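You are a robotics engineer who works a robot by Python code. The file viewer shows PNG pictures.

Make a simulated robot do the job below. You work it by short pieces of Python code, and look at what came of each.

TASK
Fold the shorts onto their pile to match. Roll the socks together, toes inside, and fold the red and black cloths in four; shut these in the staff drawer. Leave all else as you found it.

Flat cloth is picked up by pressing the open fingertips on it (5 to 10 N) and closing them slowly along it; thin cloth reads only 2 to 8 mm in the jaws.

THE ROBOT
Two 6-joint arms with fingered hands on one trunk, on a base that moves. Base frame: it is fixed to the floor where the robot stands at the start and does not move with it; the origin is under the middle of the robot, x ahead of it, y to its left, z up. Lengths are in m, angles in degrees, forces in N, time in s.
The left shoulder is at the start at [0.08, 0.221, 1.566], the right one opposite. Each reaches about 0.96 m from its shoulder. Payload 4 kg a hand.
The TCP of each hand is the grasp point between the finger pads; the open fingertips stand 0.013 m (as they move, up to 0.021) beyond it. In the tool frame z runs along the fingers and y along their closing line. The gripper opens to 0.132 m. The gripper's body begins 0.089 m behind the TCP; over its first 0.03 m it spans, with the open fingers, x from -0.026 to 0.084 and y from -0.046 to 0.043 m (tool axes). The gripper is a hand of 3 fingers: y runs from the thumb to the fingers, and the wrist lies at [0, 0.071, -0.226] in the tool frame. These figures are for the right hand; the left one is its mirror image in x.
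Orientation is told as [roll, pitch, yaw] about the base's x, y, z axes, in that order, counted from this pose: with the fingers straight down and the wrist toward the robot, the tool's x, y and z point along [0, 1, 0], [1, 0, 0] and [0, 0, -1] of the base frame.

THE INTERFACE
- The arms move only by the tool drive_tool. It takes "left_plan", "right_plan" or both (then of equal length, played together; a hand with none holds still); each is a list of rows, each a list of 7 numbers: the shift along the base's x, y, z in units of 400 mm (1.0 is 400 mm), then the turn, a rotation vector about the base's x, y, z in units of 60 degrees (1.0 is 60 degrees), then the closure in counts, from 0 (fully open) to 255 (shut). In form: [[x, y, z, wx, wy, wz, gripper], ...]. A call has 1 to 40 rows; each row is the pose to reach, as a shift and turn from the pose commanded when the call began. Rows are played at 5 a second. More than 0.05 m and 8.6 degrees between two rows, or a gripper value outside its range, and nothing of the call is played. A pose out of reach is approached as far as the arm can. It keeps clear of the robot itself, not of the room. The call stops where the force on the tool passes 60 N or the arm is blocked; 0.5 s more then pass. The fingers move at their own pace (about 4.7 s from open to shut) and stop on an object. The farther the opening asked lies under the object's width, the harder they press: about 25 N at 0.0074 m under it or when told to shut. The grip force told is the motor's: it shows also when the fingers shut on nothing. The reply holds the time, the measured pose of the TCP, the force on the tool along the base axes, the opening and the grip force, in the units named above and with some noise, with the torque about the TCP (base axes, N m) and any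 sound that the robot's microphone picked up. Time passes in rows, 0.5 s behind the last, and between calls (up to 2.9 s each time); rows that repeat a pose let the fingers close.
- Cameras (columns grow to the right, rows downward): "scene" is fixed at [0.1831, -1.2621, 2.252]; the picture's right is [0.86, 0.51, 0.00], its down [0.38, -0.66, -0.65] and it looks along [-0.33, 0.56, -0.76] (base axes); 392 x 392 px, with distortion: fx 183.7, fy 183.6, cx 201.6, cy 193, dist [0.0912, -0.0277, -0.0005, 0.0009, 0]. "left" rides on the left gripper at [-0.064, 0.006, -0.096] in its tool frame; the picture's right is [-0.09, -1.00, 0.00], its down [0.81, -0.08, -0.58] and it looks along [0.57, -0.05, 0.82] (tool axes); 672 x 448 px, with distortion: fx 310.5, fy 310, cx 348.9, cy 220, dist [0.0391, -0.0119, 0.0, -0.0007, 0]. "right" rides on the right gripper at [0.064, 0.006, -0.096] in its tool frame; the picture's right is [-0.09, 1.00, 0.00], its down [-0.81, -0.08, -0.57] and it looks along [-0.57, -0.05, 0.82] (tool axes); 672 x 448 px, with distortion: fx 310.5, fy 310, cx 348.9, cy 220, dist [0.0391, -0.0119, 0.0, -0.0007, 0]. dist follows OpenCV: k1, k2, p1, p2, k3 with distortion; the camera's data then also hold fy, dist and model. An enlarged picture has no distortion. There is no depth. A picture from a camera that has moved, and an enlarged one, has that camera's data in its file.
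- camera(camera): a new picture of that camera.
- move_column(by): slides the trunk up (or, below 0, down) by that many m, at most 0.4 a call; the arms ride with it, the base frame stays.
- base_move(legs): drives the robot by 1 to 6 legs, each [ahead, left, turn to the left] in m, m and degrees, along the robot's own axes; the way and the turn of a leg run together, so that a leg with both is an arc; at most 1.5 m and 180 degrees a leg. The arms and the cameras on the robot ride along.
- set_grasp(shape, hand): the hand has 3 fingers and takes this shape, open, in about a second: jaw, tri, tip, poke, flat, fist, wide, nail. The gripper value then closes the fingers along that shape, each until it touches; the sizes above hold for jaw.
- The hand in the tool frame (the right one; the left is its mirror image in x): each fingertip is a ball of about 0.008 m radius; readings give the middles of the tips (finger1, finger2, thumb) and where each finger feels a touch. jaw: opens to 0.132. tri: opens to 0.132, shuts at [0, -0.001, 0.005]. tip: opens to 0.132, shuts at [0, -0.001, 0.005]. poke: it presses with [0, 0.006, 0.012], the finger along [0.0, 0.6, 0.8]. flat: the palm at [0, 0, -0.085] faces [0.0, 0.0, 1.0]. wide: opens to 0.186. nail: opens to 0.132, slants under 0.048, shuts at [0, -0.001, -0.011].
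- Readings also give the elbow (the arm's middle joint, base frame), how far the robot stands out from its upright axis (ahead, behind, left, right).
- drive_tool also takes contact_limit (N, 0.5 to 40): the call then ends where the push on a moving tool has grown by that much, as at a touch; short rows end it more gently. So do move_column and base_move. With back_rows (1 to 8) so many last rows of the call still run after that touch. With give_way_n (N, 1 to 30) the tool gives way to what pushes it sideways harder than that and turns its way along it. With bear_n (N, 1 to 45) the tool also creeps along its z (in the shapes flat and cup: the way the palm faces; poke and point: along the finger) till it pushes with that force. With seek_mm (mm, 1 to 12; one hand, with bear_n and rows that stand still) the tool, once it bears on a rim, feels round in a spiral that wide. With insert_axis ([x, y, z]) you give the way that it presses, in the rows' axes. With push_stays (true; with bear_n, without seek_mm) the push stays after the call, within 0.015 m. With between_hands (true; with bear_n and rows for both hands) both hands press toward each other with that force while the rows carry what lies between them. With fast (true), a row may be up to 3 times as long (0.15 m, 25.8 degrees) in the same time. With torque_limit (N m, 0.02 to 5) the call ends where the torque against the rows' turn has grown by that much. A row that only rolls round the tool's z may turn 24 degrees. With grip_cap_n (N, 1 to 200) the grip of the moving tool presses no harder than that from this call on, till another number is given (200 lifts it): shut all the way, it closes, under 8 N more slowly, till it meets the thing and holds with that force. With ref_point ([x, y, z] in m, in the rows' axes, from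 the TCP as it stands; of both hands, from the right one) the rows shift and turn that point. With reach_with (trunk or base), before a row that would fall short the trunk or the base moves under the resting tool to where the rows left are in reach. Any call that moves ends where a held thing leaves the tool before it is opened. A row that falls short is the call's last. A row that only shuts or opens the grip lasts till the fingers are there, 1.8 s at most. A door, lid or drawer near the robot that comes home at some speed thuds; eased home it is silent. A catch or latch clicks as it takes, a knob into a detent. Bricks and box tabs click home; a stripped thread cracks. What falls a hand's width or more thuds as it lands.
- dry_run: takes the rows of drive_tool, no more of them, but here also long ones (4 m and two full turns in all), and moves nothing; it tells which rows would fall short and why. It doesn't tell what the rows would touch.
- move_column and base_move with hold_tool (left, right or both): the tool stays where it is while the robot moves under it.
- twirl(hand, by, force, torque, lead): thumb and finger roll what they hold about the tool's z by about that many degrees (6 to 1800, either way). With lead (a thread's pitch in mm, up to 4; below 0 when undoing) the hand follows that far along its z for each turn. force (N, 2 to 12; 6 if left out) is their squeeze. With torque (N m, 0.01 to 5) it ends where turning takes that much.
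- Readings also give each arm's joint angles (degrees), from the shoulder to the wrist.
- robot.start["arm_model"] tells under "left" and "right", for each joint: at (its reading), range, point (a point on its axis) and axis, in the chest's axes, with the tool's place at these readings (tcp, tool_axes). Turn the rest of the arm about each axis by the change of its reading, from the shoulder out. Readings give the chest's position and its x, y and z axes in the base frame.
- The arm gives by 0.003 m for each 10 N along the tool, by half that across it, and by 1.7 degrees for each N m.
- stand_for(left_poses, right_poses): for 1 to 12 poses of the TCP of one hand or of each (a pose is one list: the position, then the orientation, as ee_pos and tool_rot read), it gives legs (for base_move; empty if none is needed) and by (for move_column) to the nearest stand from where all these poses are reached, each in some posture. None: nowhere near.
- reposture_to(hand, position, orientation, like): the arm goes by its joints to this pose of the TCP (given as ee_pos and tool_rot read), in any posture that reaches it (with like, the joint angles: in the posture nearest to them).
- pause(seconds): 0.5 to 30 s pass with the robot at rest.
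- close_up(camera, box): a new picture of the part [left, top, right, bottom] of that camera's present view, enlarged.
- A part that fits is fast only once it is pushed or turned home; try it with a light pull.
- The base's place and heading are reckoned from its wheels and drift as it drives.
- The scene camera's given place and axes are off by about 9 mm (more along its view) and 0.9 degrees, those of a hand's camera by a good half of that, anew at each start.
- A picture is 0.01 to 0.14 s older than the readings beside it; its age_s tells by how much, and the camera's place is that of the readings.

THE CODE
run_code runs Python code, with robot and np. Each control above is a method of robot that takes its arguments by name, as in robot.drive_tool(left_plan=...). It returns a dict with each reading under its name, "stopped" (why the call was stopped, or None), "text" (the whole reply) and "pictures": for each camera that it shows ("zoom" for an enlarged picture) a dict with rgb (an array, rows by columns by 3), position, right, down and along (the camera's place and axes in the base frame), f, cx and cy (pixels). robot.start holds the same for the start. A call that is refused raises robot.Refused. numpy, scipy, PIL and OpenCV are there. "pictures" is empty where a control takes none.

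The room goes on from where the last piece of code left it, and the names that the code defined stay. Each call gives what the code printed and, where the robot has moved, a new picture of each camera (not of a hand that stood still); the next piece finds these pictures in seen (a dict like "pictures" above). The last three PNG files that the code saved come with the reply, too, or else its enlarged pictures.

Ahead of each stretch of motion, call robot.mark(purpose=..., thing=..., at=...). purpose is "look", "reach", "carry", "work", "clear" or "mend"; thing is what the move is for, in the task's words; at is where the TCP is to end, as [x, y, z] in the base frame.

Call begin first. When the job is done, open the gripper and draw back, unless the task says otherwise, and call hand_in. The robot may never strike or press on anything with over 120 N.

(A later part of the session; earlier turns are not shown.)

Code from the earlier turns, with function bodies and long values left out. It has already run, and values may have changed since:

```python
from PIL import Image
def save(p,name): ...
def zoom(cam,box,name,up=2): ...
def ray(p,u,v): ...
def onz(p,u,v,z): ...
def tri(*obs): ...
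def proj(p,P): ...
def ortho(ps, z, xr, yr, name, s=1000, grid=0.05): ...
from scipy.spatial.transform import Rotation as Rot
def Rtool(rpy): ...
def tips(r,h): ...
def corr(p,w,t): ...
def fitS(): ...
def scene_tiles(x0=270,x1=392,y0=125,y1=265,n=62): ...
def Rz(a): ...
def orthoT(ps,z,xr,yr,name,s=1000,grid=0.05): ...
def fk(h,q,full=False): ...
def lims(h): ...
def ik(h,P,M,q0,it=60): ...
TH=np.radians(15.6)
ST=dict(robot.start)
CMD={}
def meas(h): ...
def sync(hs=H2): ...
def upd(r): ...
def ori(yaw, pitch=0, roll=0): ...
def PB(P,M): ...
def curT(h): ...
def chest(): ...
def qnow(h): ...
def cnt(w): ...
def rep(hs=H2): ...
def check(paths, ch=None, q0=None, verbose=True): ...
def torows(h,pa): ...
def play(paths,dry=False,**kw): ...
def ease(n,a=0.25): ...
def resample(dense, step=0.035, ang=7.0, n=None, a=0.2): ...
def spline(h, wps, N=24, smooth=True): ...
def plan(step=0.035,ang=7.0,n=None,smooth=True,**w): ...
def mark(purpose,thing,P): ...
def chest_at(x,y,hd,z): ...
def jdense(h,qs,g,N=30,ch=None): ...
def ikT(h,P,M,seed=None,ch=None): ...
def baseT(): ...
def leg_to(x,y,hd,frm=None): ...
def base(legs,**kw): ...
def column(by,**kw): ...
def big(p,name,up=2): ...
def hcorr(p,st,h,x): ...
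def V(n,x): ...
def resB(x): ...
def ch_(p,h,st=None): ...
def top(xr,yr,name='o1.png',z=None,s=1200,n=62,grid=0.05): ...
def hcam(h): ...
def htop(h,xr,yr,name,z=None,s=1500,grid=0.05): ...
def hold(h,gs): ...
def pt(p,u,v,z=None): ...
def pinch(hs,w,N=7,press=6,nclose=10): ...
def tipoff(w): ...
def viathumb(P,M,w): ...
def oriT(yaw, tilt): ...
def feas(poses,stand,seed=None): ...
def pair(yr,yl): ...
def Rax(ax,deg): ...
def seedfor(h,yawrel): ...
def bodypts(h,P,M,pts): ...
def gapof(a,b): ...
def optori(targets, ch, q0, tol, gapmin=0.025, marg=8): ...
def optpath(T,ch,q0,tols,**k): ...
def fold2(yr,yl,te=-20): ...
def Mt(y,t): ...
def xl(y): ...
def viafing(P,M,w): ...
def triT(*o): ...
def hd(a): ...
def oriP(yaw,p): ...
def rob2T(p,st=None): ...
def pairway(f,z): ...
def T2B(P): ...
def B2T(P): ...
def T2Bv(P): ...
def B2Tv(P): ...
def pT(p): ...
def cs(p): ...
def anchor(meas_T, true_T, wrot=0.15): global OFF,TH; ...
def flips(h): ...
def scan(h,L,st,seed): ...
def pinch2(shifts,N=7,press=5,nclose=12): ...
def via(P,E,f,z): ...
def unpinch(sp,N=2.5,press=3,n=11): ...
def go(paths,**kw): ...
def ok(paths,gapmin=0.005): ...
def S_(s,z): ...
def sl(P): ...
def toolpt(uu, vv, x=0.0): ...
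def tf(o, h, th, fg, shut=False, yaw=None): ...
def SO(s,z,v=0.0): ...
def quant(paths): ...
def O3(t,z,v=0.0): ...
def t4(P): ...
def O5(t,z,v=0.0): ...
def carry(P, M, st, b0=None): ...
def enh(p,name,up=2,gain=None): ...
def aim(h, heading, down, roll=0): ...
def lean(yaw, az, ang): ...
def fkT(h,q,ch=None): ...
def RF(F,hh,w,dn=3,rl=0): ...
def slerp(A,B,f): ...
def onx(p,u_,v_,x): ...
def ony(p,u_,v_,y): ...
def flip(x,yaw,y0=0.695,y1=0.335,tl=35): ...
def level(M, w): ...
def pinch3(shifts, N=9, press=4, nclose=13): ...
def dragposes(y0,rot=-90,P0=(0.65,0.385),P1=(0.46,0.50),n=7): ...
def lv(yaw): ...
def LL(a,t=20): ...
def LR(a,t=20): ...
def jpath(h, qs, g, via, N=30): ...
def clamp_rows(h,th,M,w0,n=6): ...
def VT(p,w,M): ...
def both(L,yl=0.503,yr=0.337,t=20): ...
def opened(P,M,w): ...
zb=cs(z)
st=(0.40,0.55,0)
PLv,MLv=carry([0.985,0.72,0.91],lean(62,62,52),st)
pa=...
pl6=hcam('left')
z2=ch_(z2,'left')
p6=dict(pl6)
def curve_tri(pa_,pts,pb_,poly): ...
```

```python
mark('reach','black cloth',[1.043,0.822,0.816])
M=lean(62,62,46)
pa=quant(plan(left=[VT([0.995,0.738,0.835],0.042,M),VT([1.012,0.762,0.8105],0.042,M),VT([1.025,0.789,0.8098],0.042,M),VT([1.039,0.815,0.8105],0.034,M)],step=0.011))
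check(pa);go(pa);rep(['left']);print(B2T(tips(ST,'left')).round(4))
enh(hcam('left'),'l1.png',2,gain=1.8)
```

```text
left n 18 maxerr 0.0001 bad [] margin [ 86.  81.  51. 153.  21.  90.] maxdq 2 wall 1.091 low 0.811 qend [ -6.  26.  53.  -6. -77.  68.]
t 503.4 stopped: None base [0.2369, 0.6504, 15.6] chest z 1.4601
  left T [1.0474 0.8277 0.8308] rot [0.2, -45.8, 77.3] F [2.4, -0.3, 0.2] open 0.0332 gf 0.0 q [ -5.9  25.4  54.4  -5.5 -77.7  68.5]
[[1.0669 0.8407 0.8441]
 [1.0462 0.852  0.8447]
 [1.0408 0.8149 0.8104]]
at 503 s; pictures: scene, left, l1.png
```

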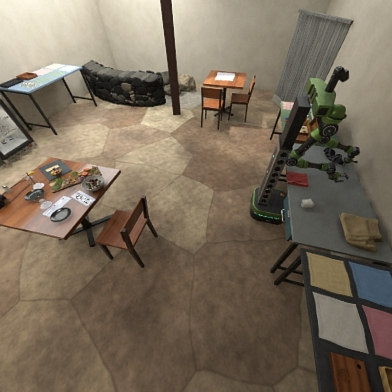

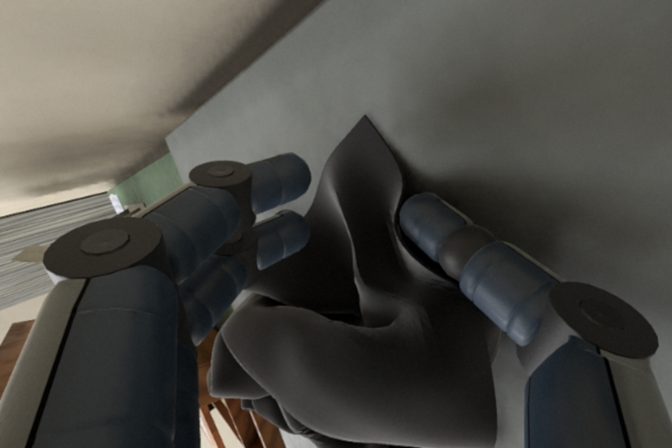

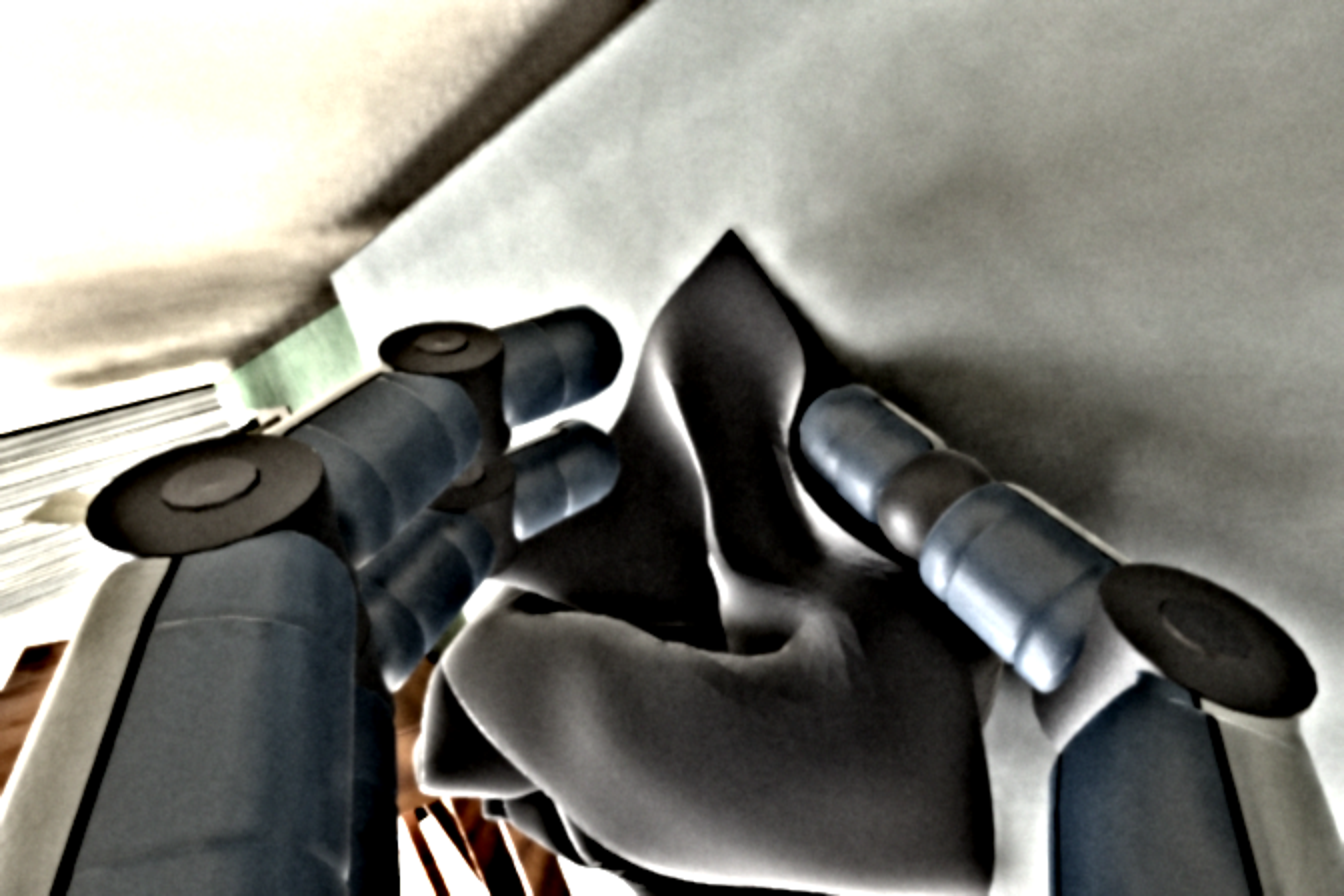

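```python
p7=hcam('left');p7=dict(p7);p7['up']=2
print('tip',pt(p7,730,230,0.803),'hem2',[pt(p7,u,v,0.803) for u,v in [(690,275),(650,330),(615,425)]],'crest',[pt(p7,u,v,0.822) for u,v in [(655,355),(690,440),(712,540)]],'near',[pt(p7,u,v,0.815) for u,v in [(800,350),(790,440)]])
z=zoom('scene',[336,150,352,166],'z1.png',2);enh(z,'z1.png',2,gain=2.0)
z2=zoom('left',[290,100,500,300],'z2.png',2);enh(z2,'z2.png',2,gain=2.5)
```

```text
tip [1.081  0.8397 0.803 ] hem2 [array([1.0745, 0.8549, 0.803 ]), array([1.0639, 0.8748, 0.803 ]), array([1.0379, 0.9039, 0.803 ])] crest [array([1.0607, 0.8503, 0.822 ]), array([1.0419, 0.8463, 0.822 ]), array([1.0181, 0.8479, 0.822 ])] near [array([1.0572, 0.8181, 0.815 ]), array([1.0399, 0.825 , 0.815 ])]
at 503 s; pictures: z1.png, z2.png
```

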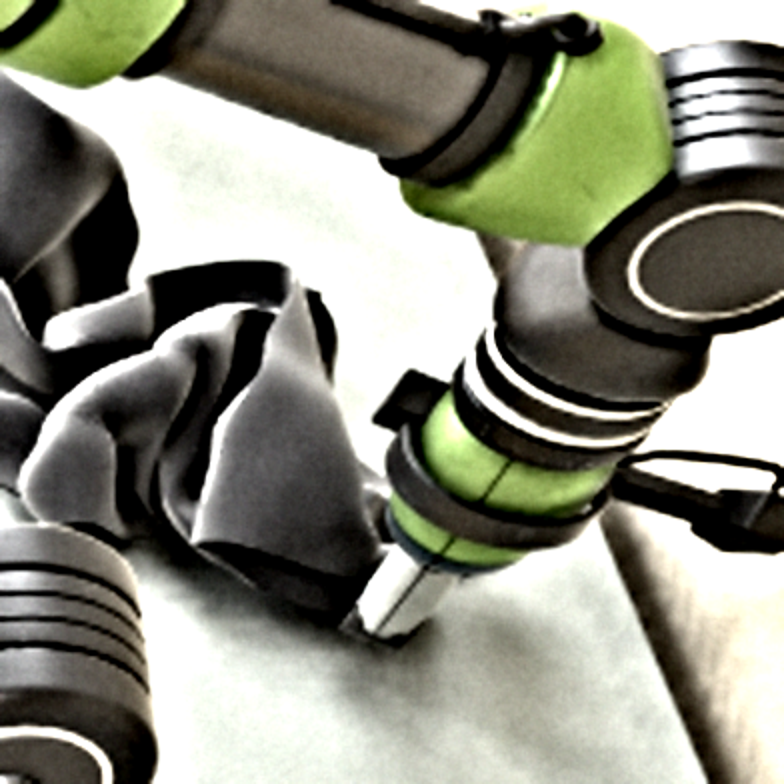

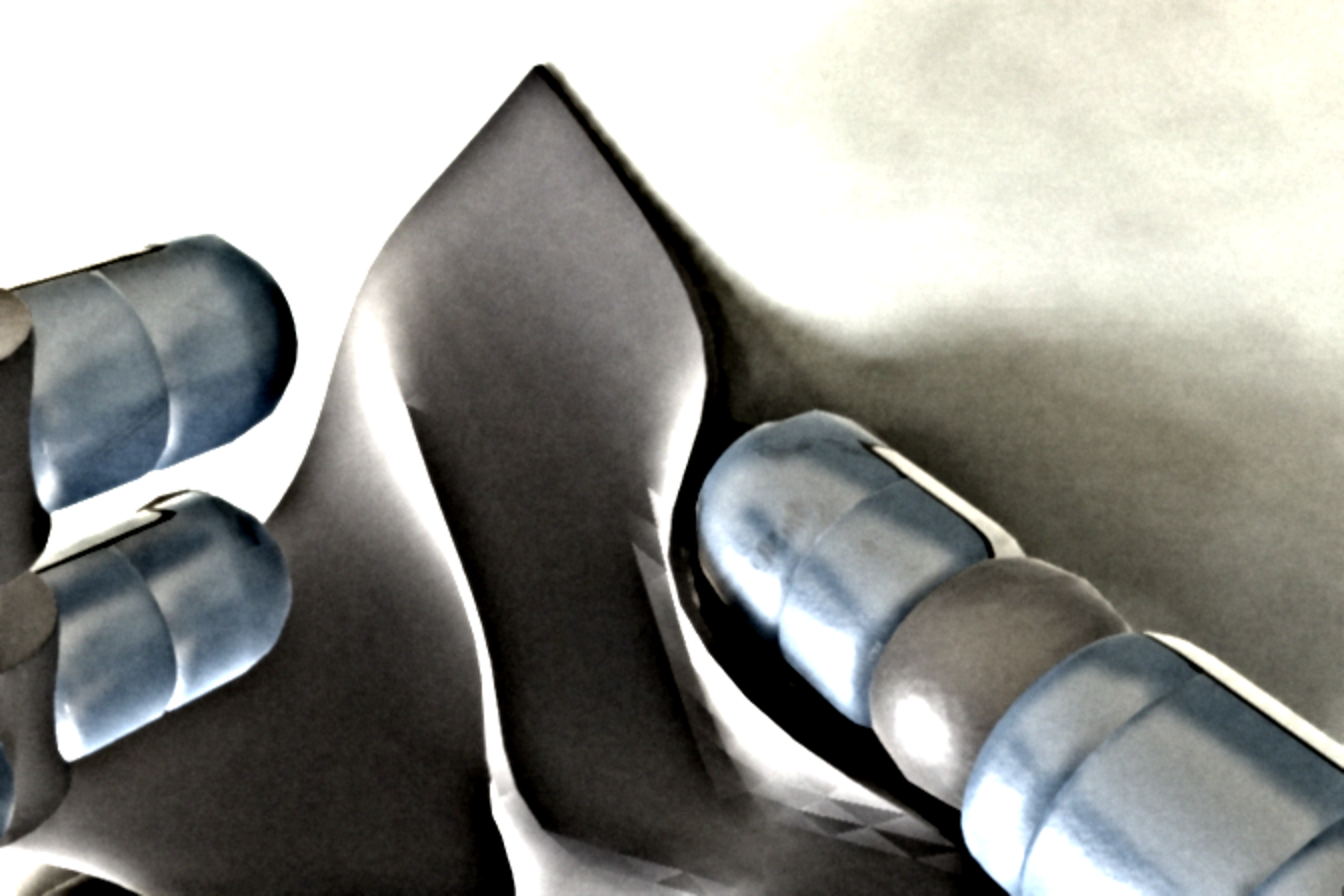

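```python
mark('reach','black cloth',[1.05,0.843,0.815])
w=0.046;M,t=level(lean(82,0,14),w);print(t.round(4))
pa=quant(plan(left=[VT([1.043,0.814,0.812],0.042,slerp(lean(62,62,46),M,0.5)),VT([1.045,0.813,0.8112],w,M)],step=0.012,ang=5))
check(pa);go(pa);rep(['left']);print(B2T(tips(ST,'left')).round(4))
enh(hcam('left'),'l1.png',2,gain=1.8)
```

```text
[[-0.0063  0.033  -0.0058]
 [ 0.0168  0.0296 -0.0001]
 [-0.0031 -0.0311 -0.0058]]
left n 12 maxerr 0.0000 bad [] margin [ 94.  92.  43. 125.  33. 104.] maxdq 4 wall 1.106 low 0.812 qend [ 13.  31.  45.  39. -82.  56.]
t 506.4 stopped: None base [0.2369, 0.6504, 15.6] chest z 1.4601
  left T [1.05   0.8451 0.8185] rot [-14.0, -3.2, 98.1] F [0.7, 0.1, 4.2] open 0.0467 gf 0.0 q [ 13.5  30.5  46.4  39.2 -82.4  55.9]
[[1.0669 0.874  0.8178]
 [1.0435 0.8773 0.812 ]
 [1.0466 0.8111 0.8117]]
at 506 s; pictures: scene, left, l1.png
```

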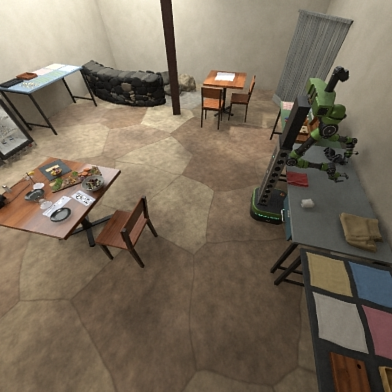

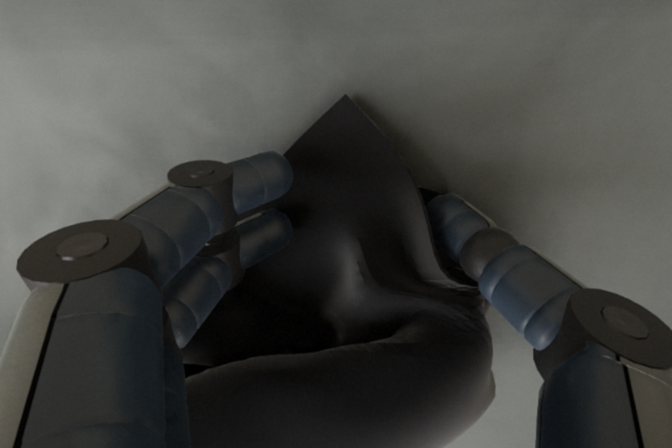

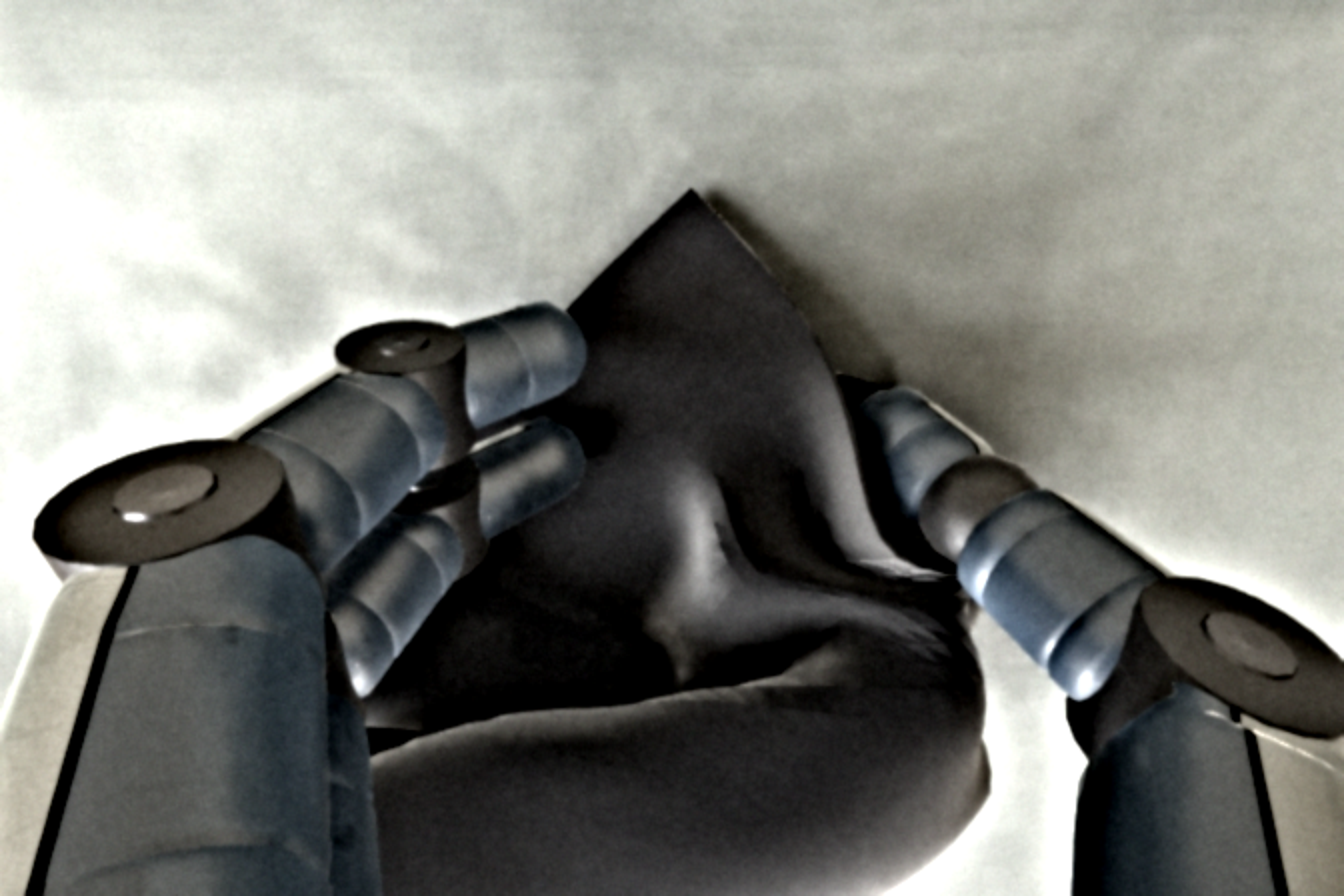

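```python
z2=zoom('left',[370,140,520,320],'z2.png',2)
a=z2['rgb'].astype(float);Image.fromarray(np.clip(255*(a/110)**0.7,0,255).astype(np.uint8)).resize((a.shape[1]*2,a.shape[0]*2),Image.BICUBIC).save('z2.png')
z=zoom('scene',[338,153,352,167],'z1.png',2);a=z['rgb'].astype(float);Image.fromarray(np.clip(255*(a/130)**0.7,0,255).astype(np.uint8)).resize((784,784),Image.BICUBIC).save('z1.png')
def gam(p,name,top_=120,g=0.7,up=2):
    a=p['rgb'].astype(float);Image.fromarray(np.clip(255*(a/top_)**g,0,255).astype(np.uint8)).resize((a.shape[1]*up,a.shape[0]*up),Image.BICUBIC).save(name);q=dict(p);q['up']=up;return q
```

```text
at 506 s; pictures: z2.png, z1.png
```

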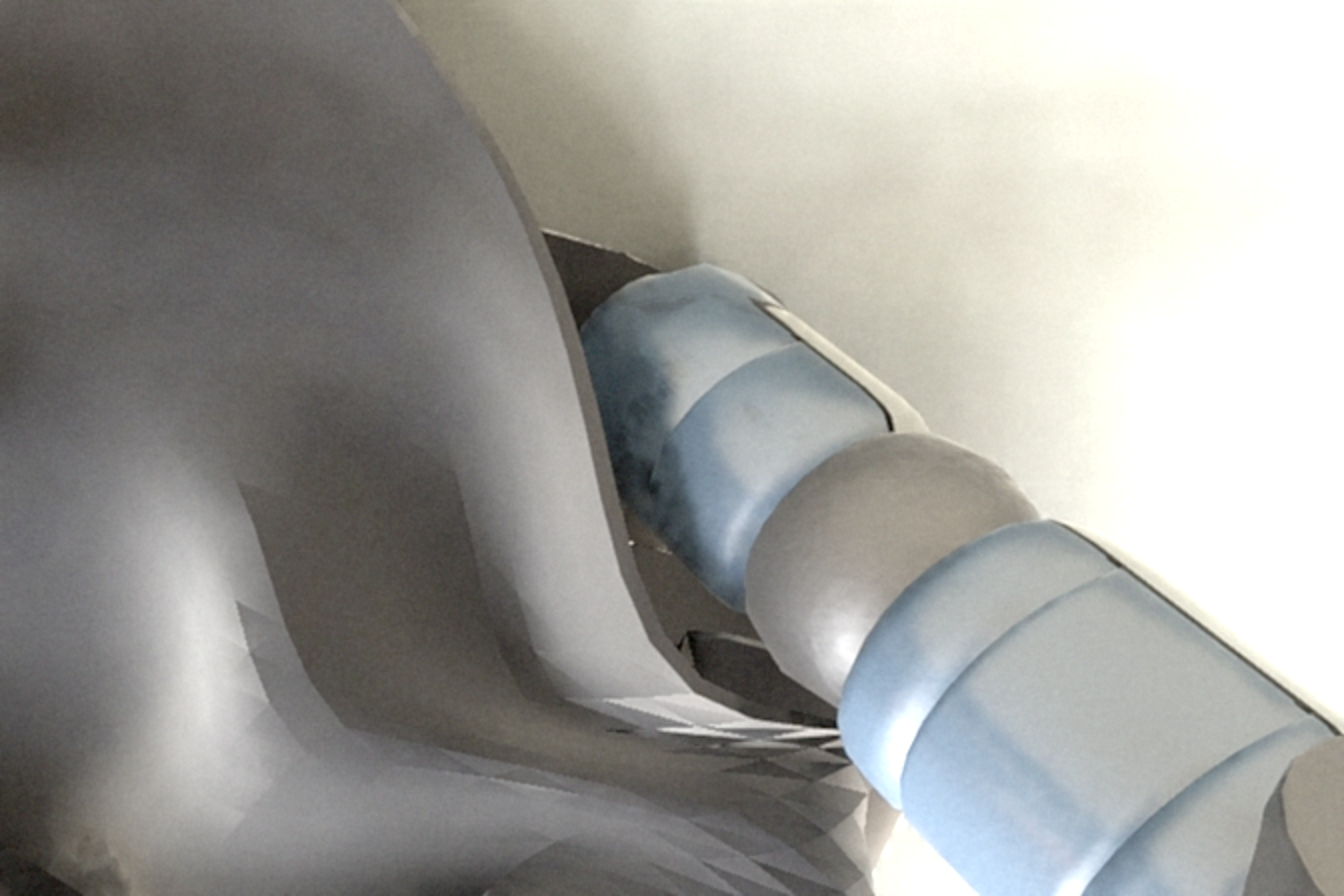

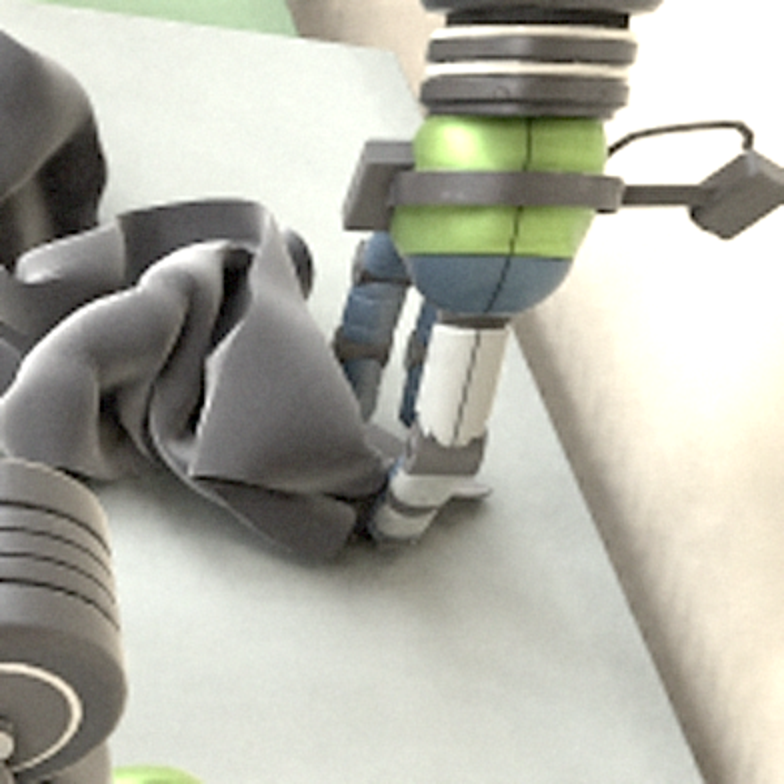

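```python
mark('work','black cloth',[1.053,0.861,0.822])
M2=M@Rot.from_euler('x',3.0,degrees=True).as_matrix()
F0=B2T(tips(ST,'left'))[:2].mean(0)+[0,0,0.001]
rows=[]
for f in np.linspace(0,1,10):
    w_=0.046*(1-f);F=F0+np.array([-0.001,-0.008,0.002])*f
    rows.append((T2B(viafing(F,M2,w_)),Rz(TH)@M2,cnt(w_)))
    if f in (0,1): print(F.round(4),(viafing(F,M2,w_)+M2@np.array([0,-tipoff(w_),0.004])).round(4))
rows=[rows[0]]+rows+[rows[-1]]*2
r=go({'left':rows});rep(['left']);print(r['left_fingertips'])
gam(hcam('left'),'l1.png',150)
```

```text
[1.0552 0.8756 0.8159] [1.0461 0.8133 0.8163]
[1.0542 0.8676 0.8179] [1.0516 0.8508 0.8187]
t 509.2 stopped: None base [0.2369, 0.6504, 15.6] chest z 1.4601
  left T [1.0531 0.8602 0.822 ] rot [-13.8, -0.7, 97.5] F [0.2, -0.1, 0.4] open 0.0076 gf 25.3 q [ 15.8  33.5  41.5  41.1 -83.9  52.8]
[[-0.013, 0.0064, 0.0016], [0.012, 0.0061, 0.0023], [0.0004, -0.0036, 0.0001]]
at 509 s; pictures: scene, left, l1.png
```

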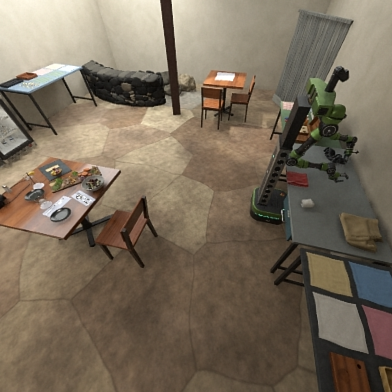

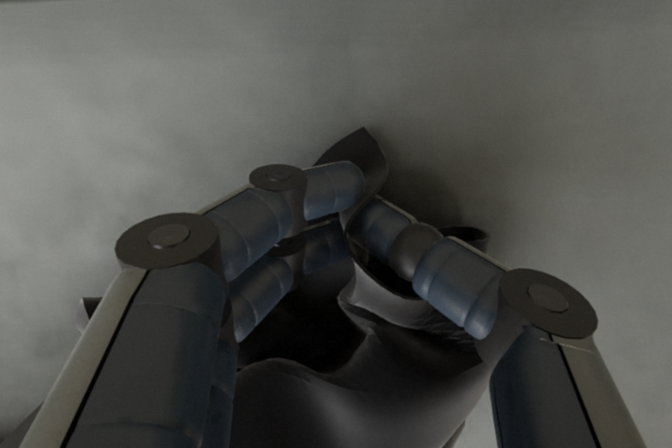

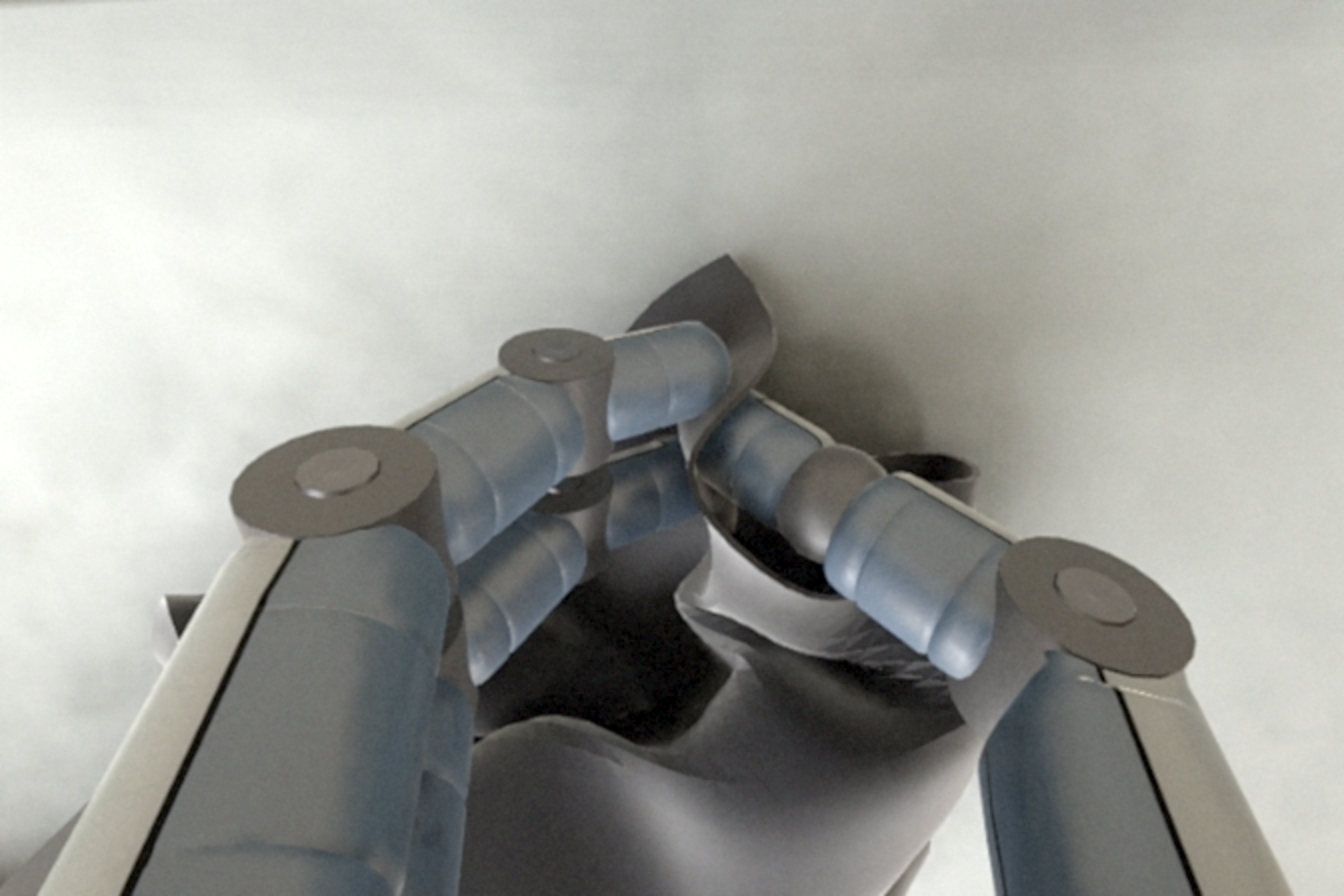

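```python
mark('work','black cloth',[1.0,0.71,1.34])
CMD['left']=meas('left')
pa=plan(left=[([1.045,0.862,0.88],lean(85,0,16),None),([1.02,0.83,1.04],lean(95,0,22),None),([1.005,0.76,1.18],lean(105,0,27),None),([1.0,0.71,1.25],lean(110,0,30),None)],step=0.03)
check(pa);go(pa);column(0.09);rep(['left','right'])
z=zoom('scene',[320,120,385,185],'z1.png',2);gam(z,'z1.png',170)
```

```text
left n 19 maxerr 0.0000 bad [] margin [ 91.  85.  22. 118.  11.  46.] maxdq 8 wall 1.109 low 0.855 qend [  -1.   28.  125.   38. -103.  126.]
t 515.2 stopped: None base [0.2369, 0.6504, 15.6] chest z 1.5495
  left T [0.9999 0.7101 1.3389] rot [-28.6, 9.9, 122.9] F [2.1, -1.5, -1.4] open 0.0067 gf 24.3 q [  -0.6   27.4  126.    38.4 -103.6  126. ]
  right T [0.8677 0.3644 1.0391] rot [0.2, -71.8, 26.2] F [0.7, 0.3, 0.0] open 0.0264 gf 0.0 q [  2.8 -27.7 120.2   8.  -61.5 -15.1]
at 515 s; pictures: scene, right, left, z1.png
```

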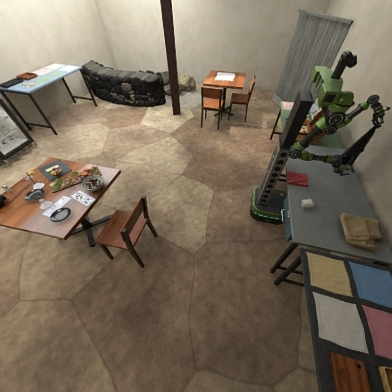

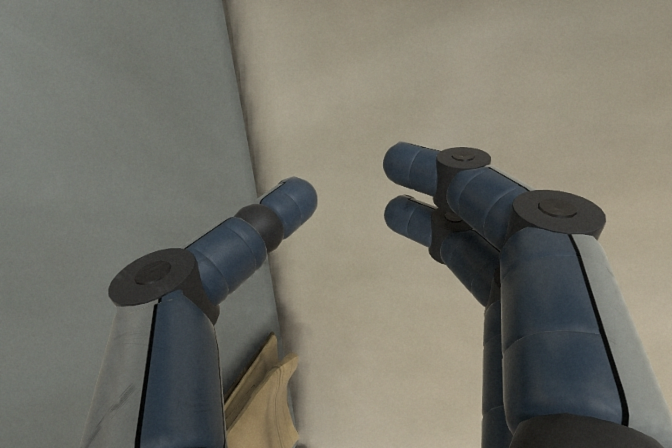

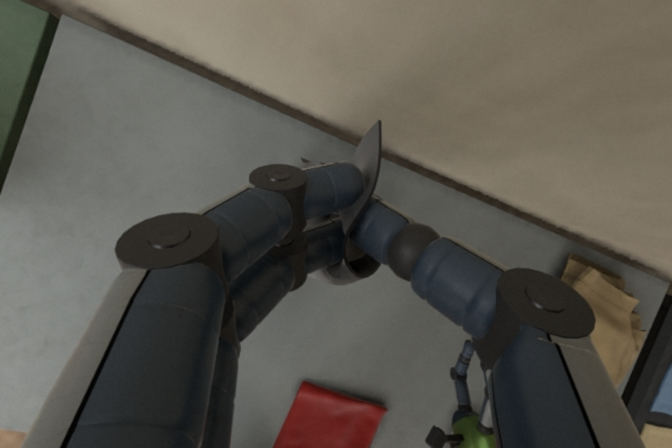

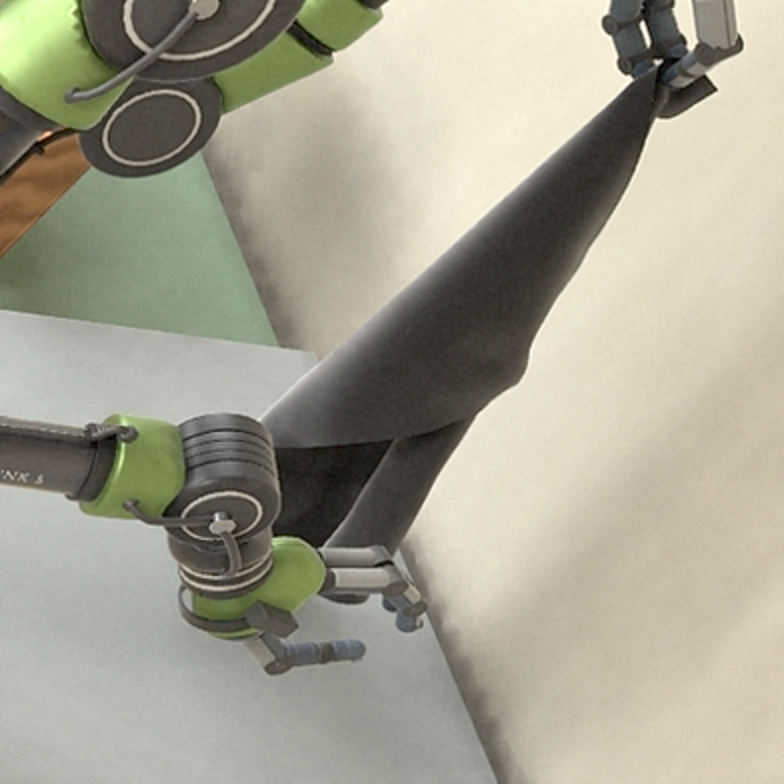

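```python
mark('carry','black cloth',[0.655,1.0,1.34])
base([leg_to(0.045,0.845,0)]);rep(['left','right'])
PA=curT('left')[0]
mark('reach','black cloth',[PA[0]-0.10,PA[1]-0.24,1.0])
M=aim('right',62,3,0);P=[PA[0]-0.11,PA[1]-0.23,1.0]
q=ikT('right',P,M,np.array([-15,0,90,-60,-60,-20.]));print(q.round())
pa=quant(resample({'right':jpath('right',[q],cnt(0.058),[P])},0.03,7))
check({**pa,'left':[(CMD['left'][0],CMD['left'][1],0)]*len(pa['right'])})
z=zoom('scene',[290,110,350,170],'z1.png',2);gam(z,'z1.png',170)
```

```text
base T [0.0497 0.8398 0.0624] None
t 518.8 stopped: None base [-0.1659, 0.8331, 15.5] chest z 1.5495
  left T [0.6564 0.9904 1.3394] rot [-28.5, 9.9, 122.6] F [2.3, -0.7, -1.1] open 0.0067 gf 25.1 q [  -0.6   27.5  125.9   38.5 -103.7  126.1]
  right T [0.5225 0.6454 1.0393] rot [0.3, -71.8, 25.9] F [0.1, 0.6, 0.3] open 0.0264 gf 0.0 q [  2.8 -27.6 120.3   7.9 -61.6 -15. ]
[  14.    8.   59.   77. -112.  -25.]
right n 17 maxerr 0.0000 bad [] margin [ 92.  40.  27.  87.   3. 147.] maxdq 7 wall 0.590 low 0.952 qend [  14.    8.   59.   77. -112.  -25.]
left n 17 maxerr 0.0000 bad [] margin [107.  94.  22. 125.  12.  46.] maxdq 0 wall 0.677 low 1.170 qend [  -0.   28.  125.   39. -103.  126.]
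 arm gap 0.314
at 519 s; pictures: scene, right, left, z1.png
```

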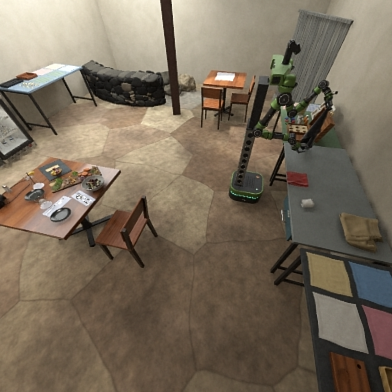

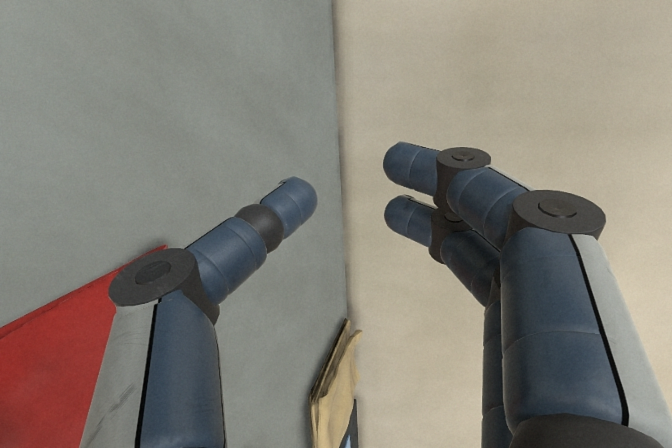

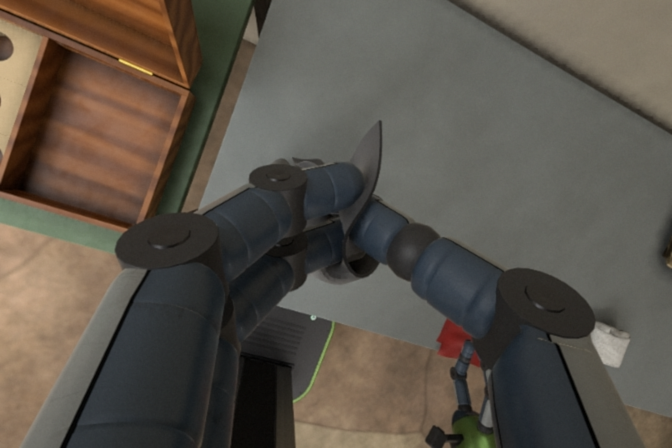

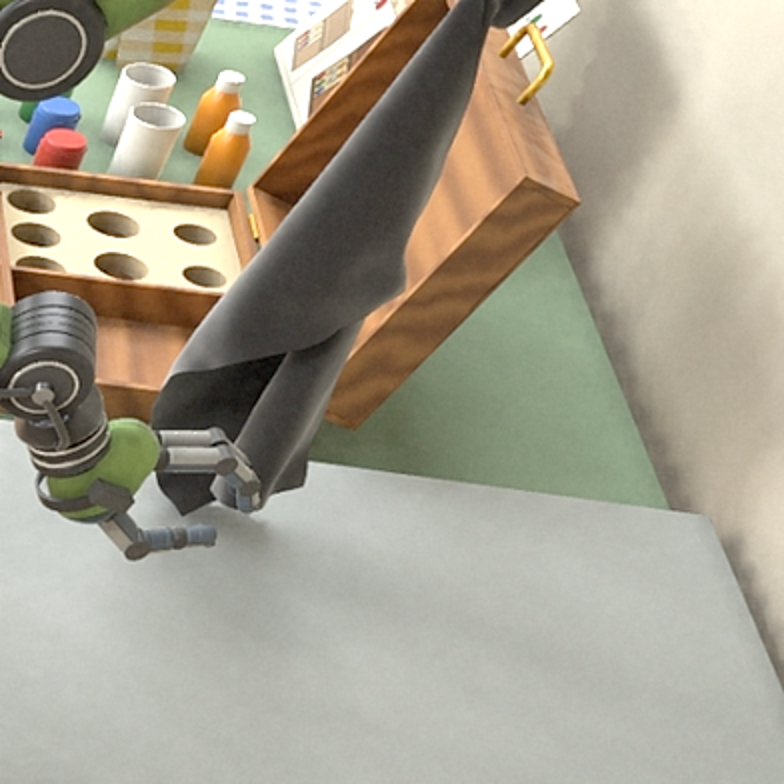

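```python
z=zoom('scene',[298,118,332,152],'z1.png',2);gam(z,'z1.png',150,up=3);zc=cs(z);zc['up']=3
zc0=zc
def near_axis(p,u,v,A):
    best=min(((np.linalg.norm(ony(p,u,v,y)[:2]-A[:2]),y) for y in np.arange(A[1]-0.12,A[1]+0.12,0.004)));return ony(p,u,v,best[1]),round(best[0],3)
z2=zoom('left',[250,110,430,300],'z2.png',2);gam(z2,'z2.png',150)
```

```text
at 523 s; pictures: z1.png, z2.png
```

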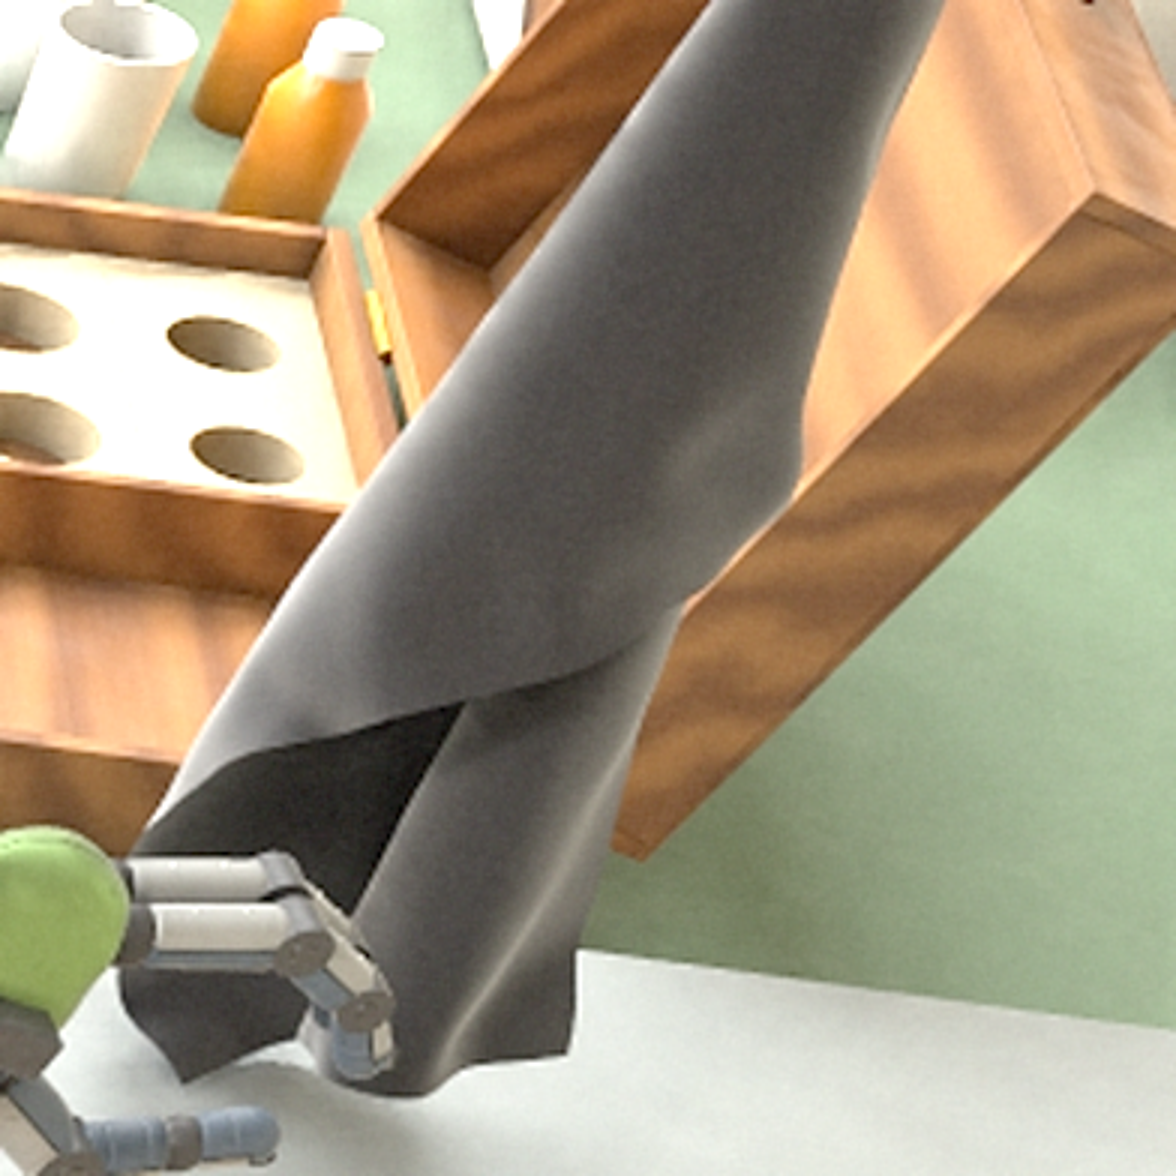

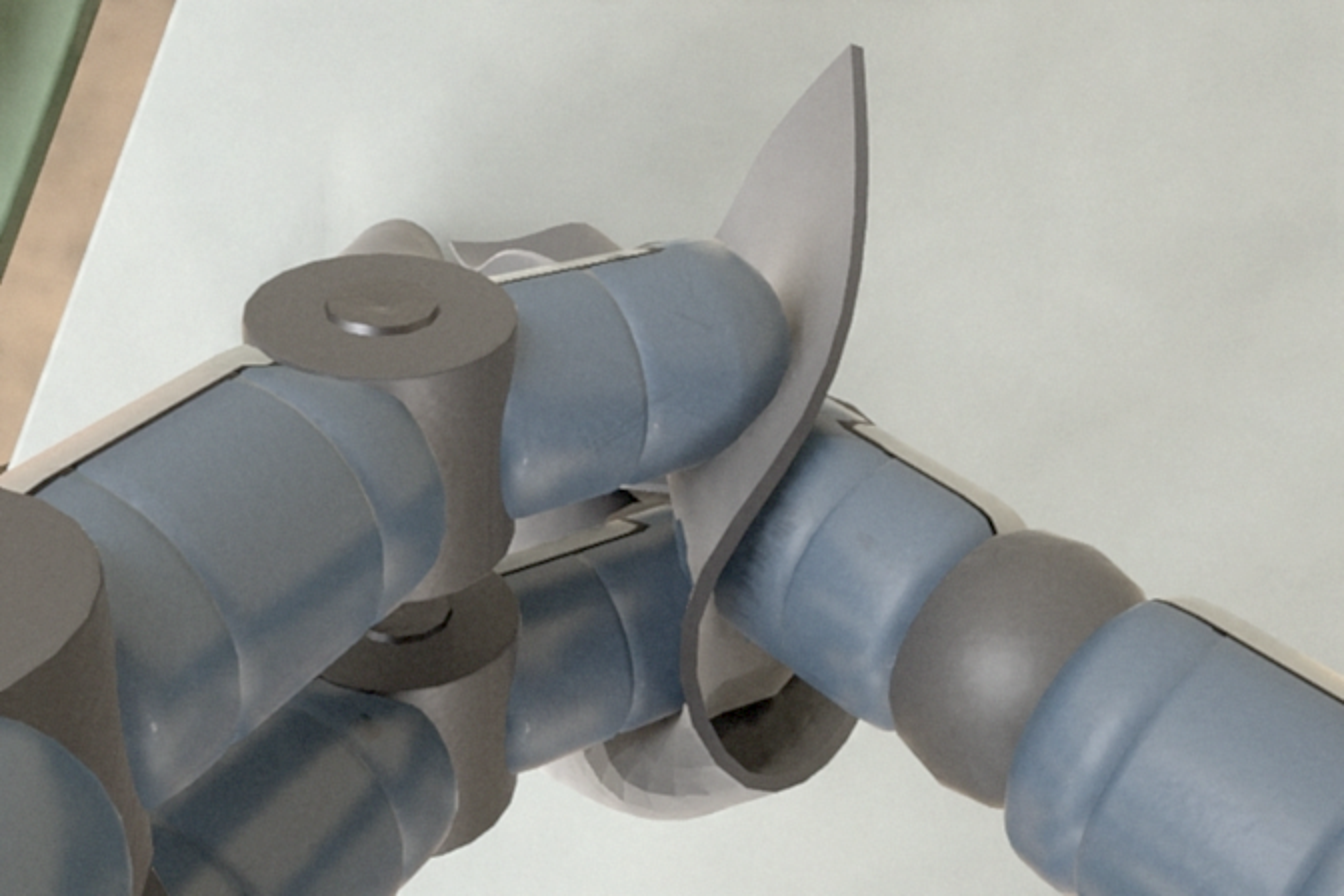

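```python
for nm,uv in [('blunt',(797,490)),('low left',(184,1082)),('low right',(568,1053)),('roll bottom',(400,1095)),('hem mid',(465,703)),('hem left',(150,830))]:
    print(nm,near_axis(zc,*uv,PA))
```

```text
blunt (array([0.7045, 0.9744, 1.0809]), np.float64(0.051))
low left (array([0.6174, 1.0024, 0.808 ]), np.float64(0.041))
low right (array([0.7213, 0.9624, 0.8667]), np.float64(0.071))
roll bottom (array([0.6827, 0.9824, 0.8278]), np.float64(0.027))
hem mid (array([0.6448, 0.9944, 0.9777]), np.float64(0.012))
hem left (array([0.5724, 1.0184, 0.8988]), np.float64(0.089))
at 523 s; pictures: none, as the robot has not moved
```

```python
b=baseT()
for yw,a in [(80,40),(60,50),(40,60),(20,70),(0,75),(-20,80)]:
    q=ikT('left',[0.67,0.94,1.35],lean(yw,0,a),np.array([-10,20,125,10,-100,yw]),chest_at(*b,1.58));print(yw,a,q.round())
for hh in (50,56,62,68):
  for P in ([0.55,0.73,0.93],[0.62,0.86,0.90],[0.62,0.86,1.10]):
    q=ikT('right',P,aim('right',hh,3,0),np.array([14,8,59,77,-112,-25.]),chest_at(*b,1.58));print(hh,P,q.round())
```

```text
80 40 [  -7.   26.  122.   37. -108.   98.]
60 50 [  -9.   23.  124.   32. -113.   75.]
40 60 [ -11.   20.  127.   21. -115.   52.]
20 70 [ -15.   16.  129.    5. -111.   30.]
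0 75 [ -19.   14.  129.  -11. -109.   12.]
-20 80 [ -23.   11.  128.  -28. -103.   -3.]
IK FAIL right [0.55, 0.73, 0.93] 0.0059 [ 18.  20.  18.  74. -99. -51.]
50 [0.55, 0.73, 0.93] [ 18.  20.  18.  74. -99. -51.]
IK FAIL right [0.62, 0.86, 0.9] 0.0528 [ -4.  21.  22.  91. -83. -45.]
50 [0.62, 0.86, 0.9] [ -4.  21.  22.  91. -83. -45.]
50 [0.62, 0.86, 1.1] [ -3.   5.  74.  88. -86.  -8.]
IK FAIL right [0.55, 0.73, 0.93] 0.0196 [  18.   20.   22.   70. -103.  -49.]
56 [0.55, 0.73, 0.93] [  18.   20.   22.   70. -103.  -49.]
IK FAIL right [0.62, 0.86, 0.9] 0.0636 [ -2.  22.  22.  85. -88. -43.]
56 [0.62, 0.86, 0.9] [ -2.  22.  22.  85. -88. -43.]
56 [0.62, 0.86, 1.1] [ -2.   9.  69.  87. -93. -10.]
IK FAIL right [0.55, 0.73, 0.93] 0.0317 [  18.   21.   22.   65. -107.  -49.]
62 [0.55, 0.73, 0.93] [  18.   21.   22.   65. -107.  -49.]
IK FAIL right [0.62, 0.86, 0.9] 0.0759 [ -1.  23.  22.  79. -93. -42.]
62 [0.62, 0.86, 0.9] [ -1.  23.  22.  79. -93. -42.]
62 [0.62, 0.86, 1.1] [  -1.   14.   64.   85. -100.  -12.]
IK FAIL right [0.55, 0.73, 0.93] 0.0445 [  17.   23.   22.   60. -111.  -50.]
68 [0.55, 0.73, 0.93] [  17.   23.   22.   60. -111.  -50.]
IK FAIL right [0.62, 0.86, 0.9] 0.0896 [ -1.  25.  22.  74. -98. -42.]
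68 [0.62, 0.86, 0.9] [ -1.  25.  22.  74. -98. -42.]
68 [0.62, 0.86, 1.1] [  -1.   18.   57.   83. -106.  -14.]
at 523 s; pictures: none, as the robot has not moved
```

```python
PA2=[0.68,0.94,1.355]
qL=ikT('left',PA2,lean(0,0,80),np.array([-19,14,129,-11,-105,12.]));PR_=[0.555,0.71,1.03]
qR=ikT('right',PR_,aim('right',55,10,0),np.array([14,8,59,77,-105,-25.]));print(qL.round(),qR.round())
pa=quant(resample({'left':jpath('left',[qL],255,[PA2]),'right':jpath('right',[qR],cnt(0.058),[PR_])},0.03,6))
check(pa)
mark('reach','black cloth',PR_)
go(pa);rep(['left','right'])
```

```text
[ -19.   16.  130.  -13. -107.   11.] [  20.    2.   76.   76. -113.  -10.]
left n 24 maxerr 0.0001 bad [] margin [ 88.  82.  16. 127.   8.  48.] maxdq 6 wall 0.697 low 1.135 qend [ -19.   16.  130.  -13. -107.   11.]
right n 24 maxerr 0.0000 bad [] margin [ 87.  39.  27.  88.   2. 157.] maxdq 4 wall 0.592 low 0.991 qend [  20.    2.   76.   76. -113.  -10.]
 arm gap 0.289
t 528.8 stopped: None base [-0.1658, 0.8331, 15.5] chest z 1.5495
  left T [0.6786 0.9401 1.3559] rot [-0.2, -79.9, 15.7] F [5.4, -0.7, -1.0] open 0.0056 gf 25.1 q [ -19.7   16.3  130.6  -13.  -108.1   11.1]
  right T [0.5544 0.7099 1.03  ] rot [79.9, -0.1, -19.7] F [-0.5, 0.0, -0.6] open 0.0574 gf 0.1 q [  20.5    1.8   76.8   76.3 -113.    -9.7]
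at 529 s; pictures: scene, right, left
```

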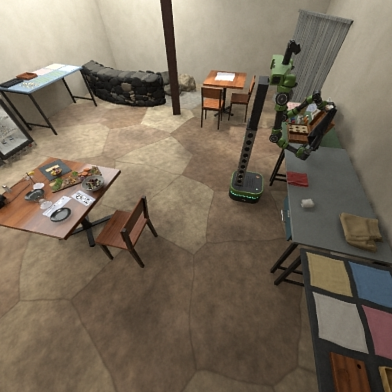

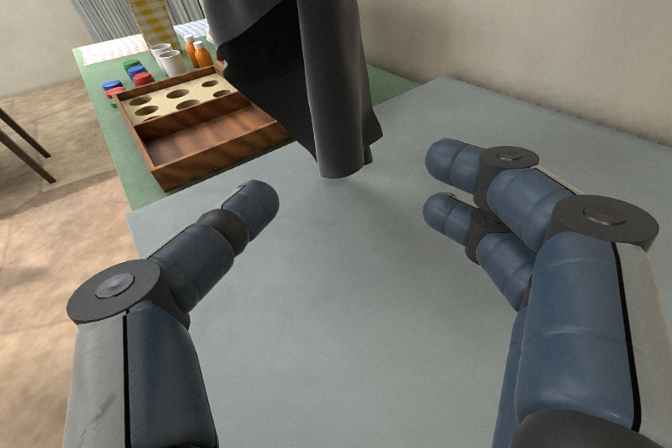

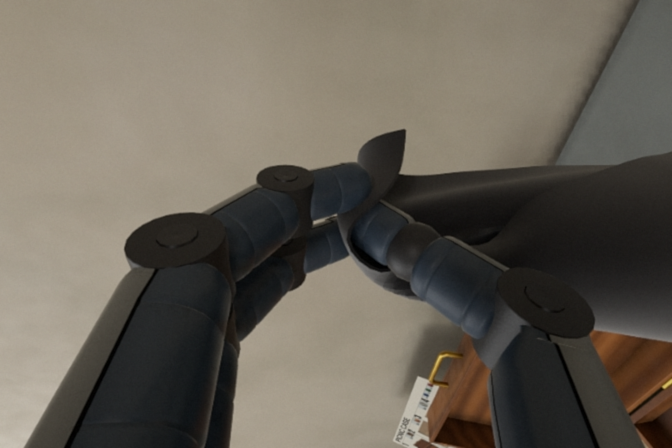

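```python
z=zoom('scene',[298,112,342,156],'z1.png',2);gam(z,'z1.png',150,up=3);zc=cs(z);zc['up']=3
pr7=gam(hcam('right'),'r1.png',170)
```

```text
at 530 s; pictures: z1.png, r1.png
```

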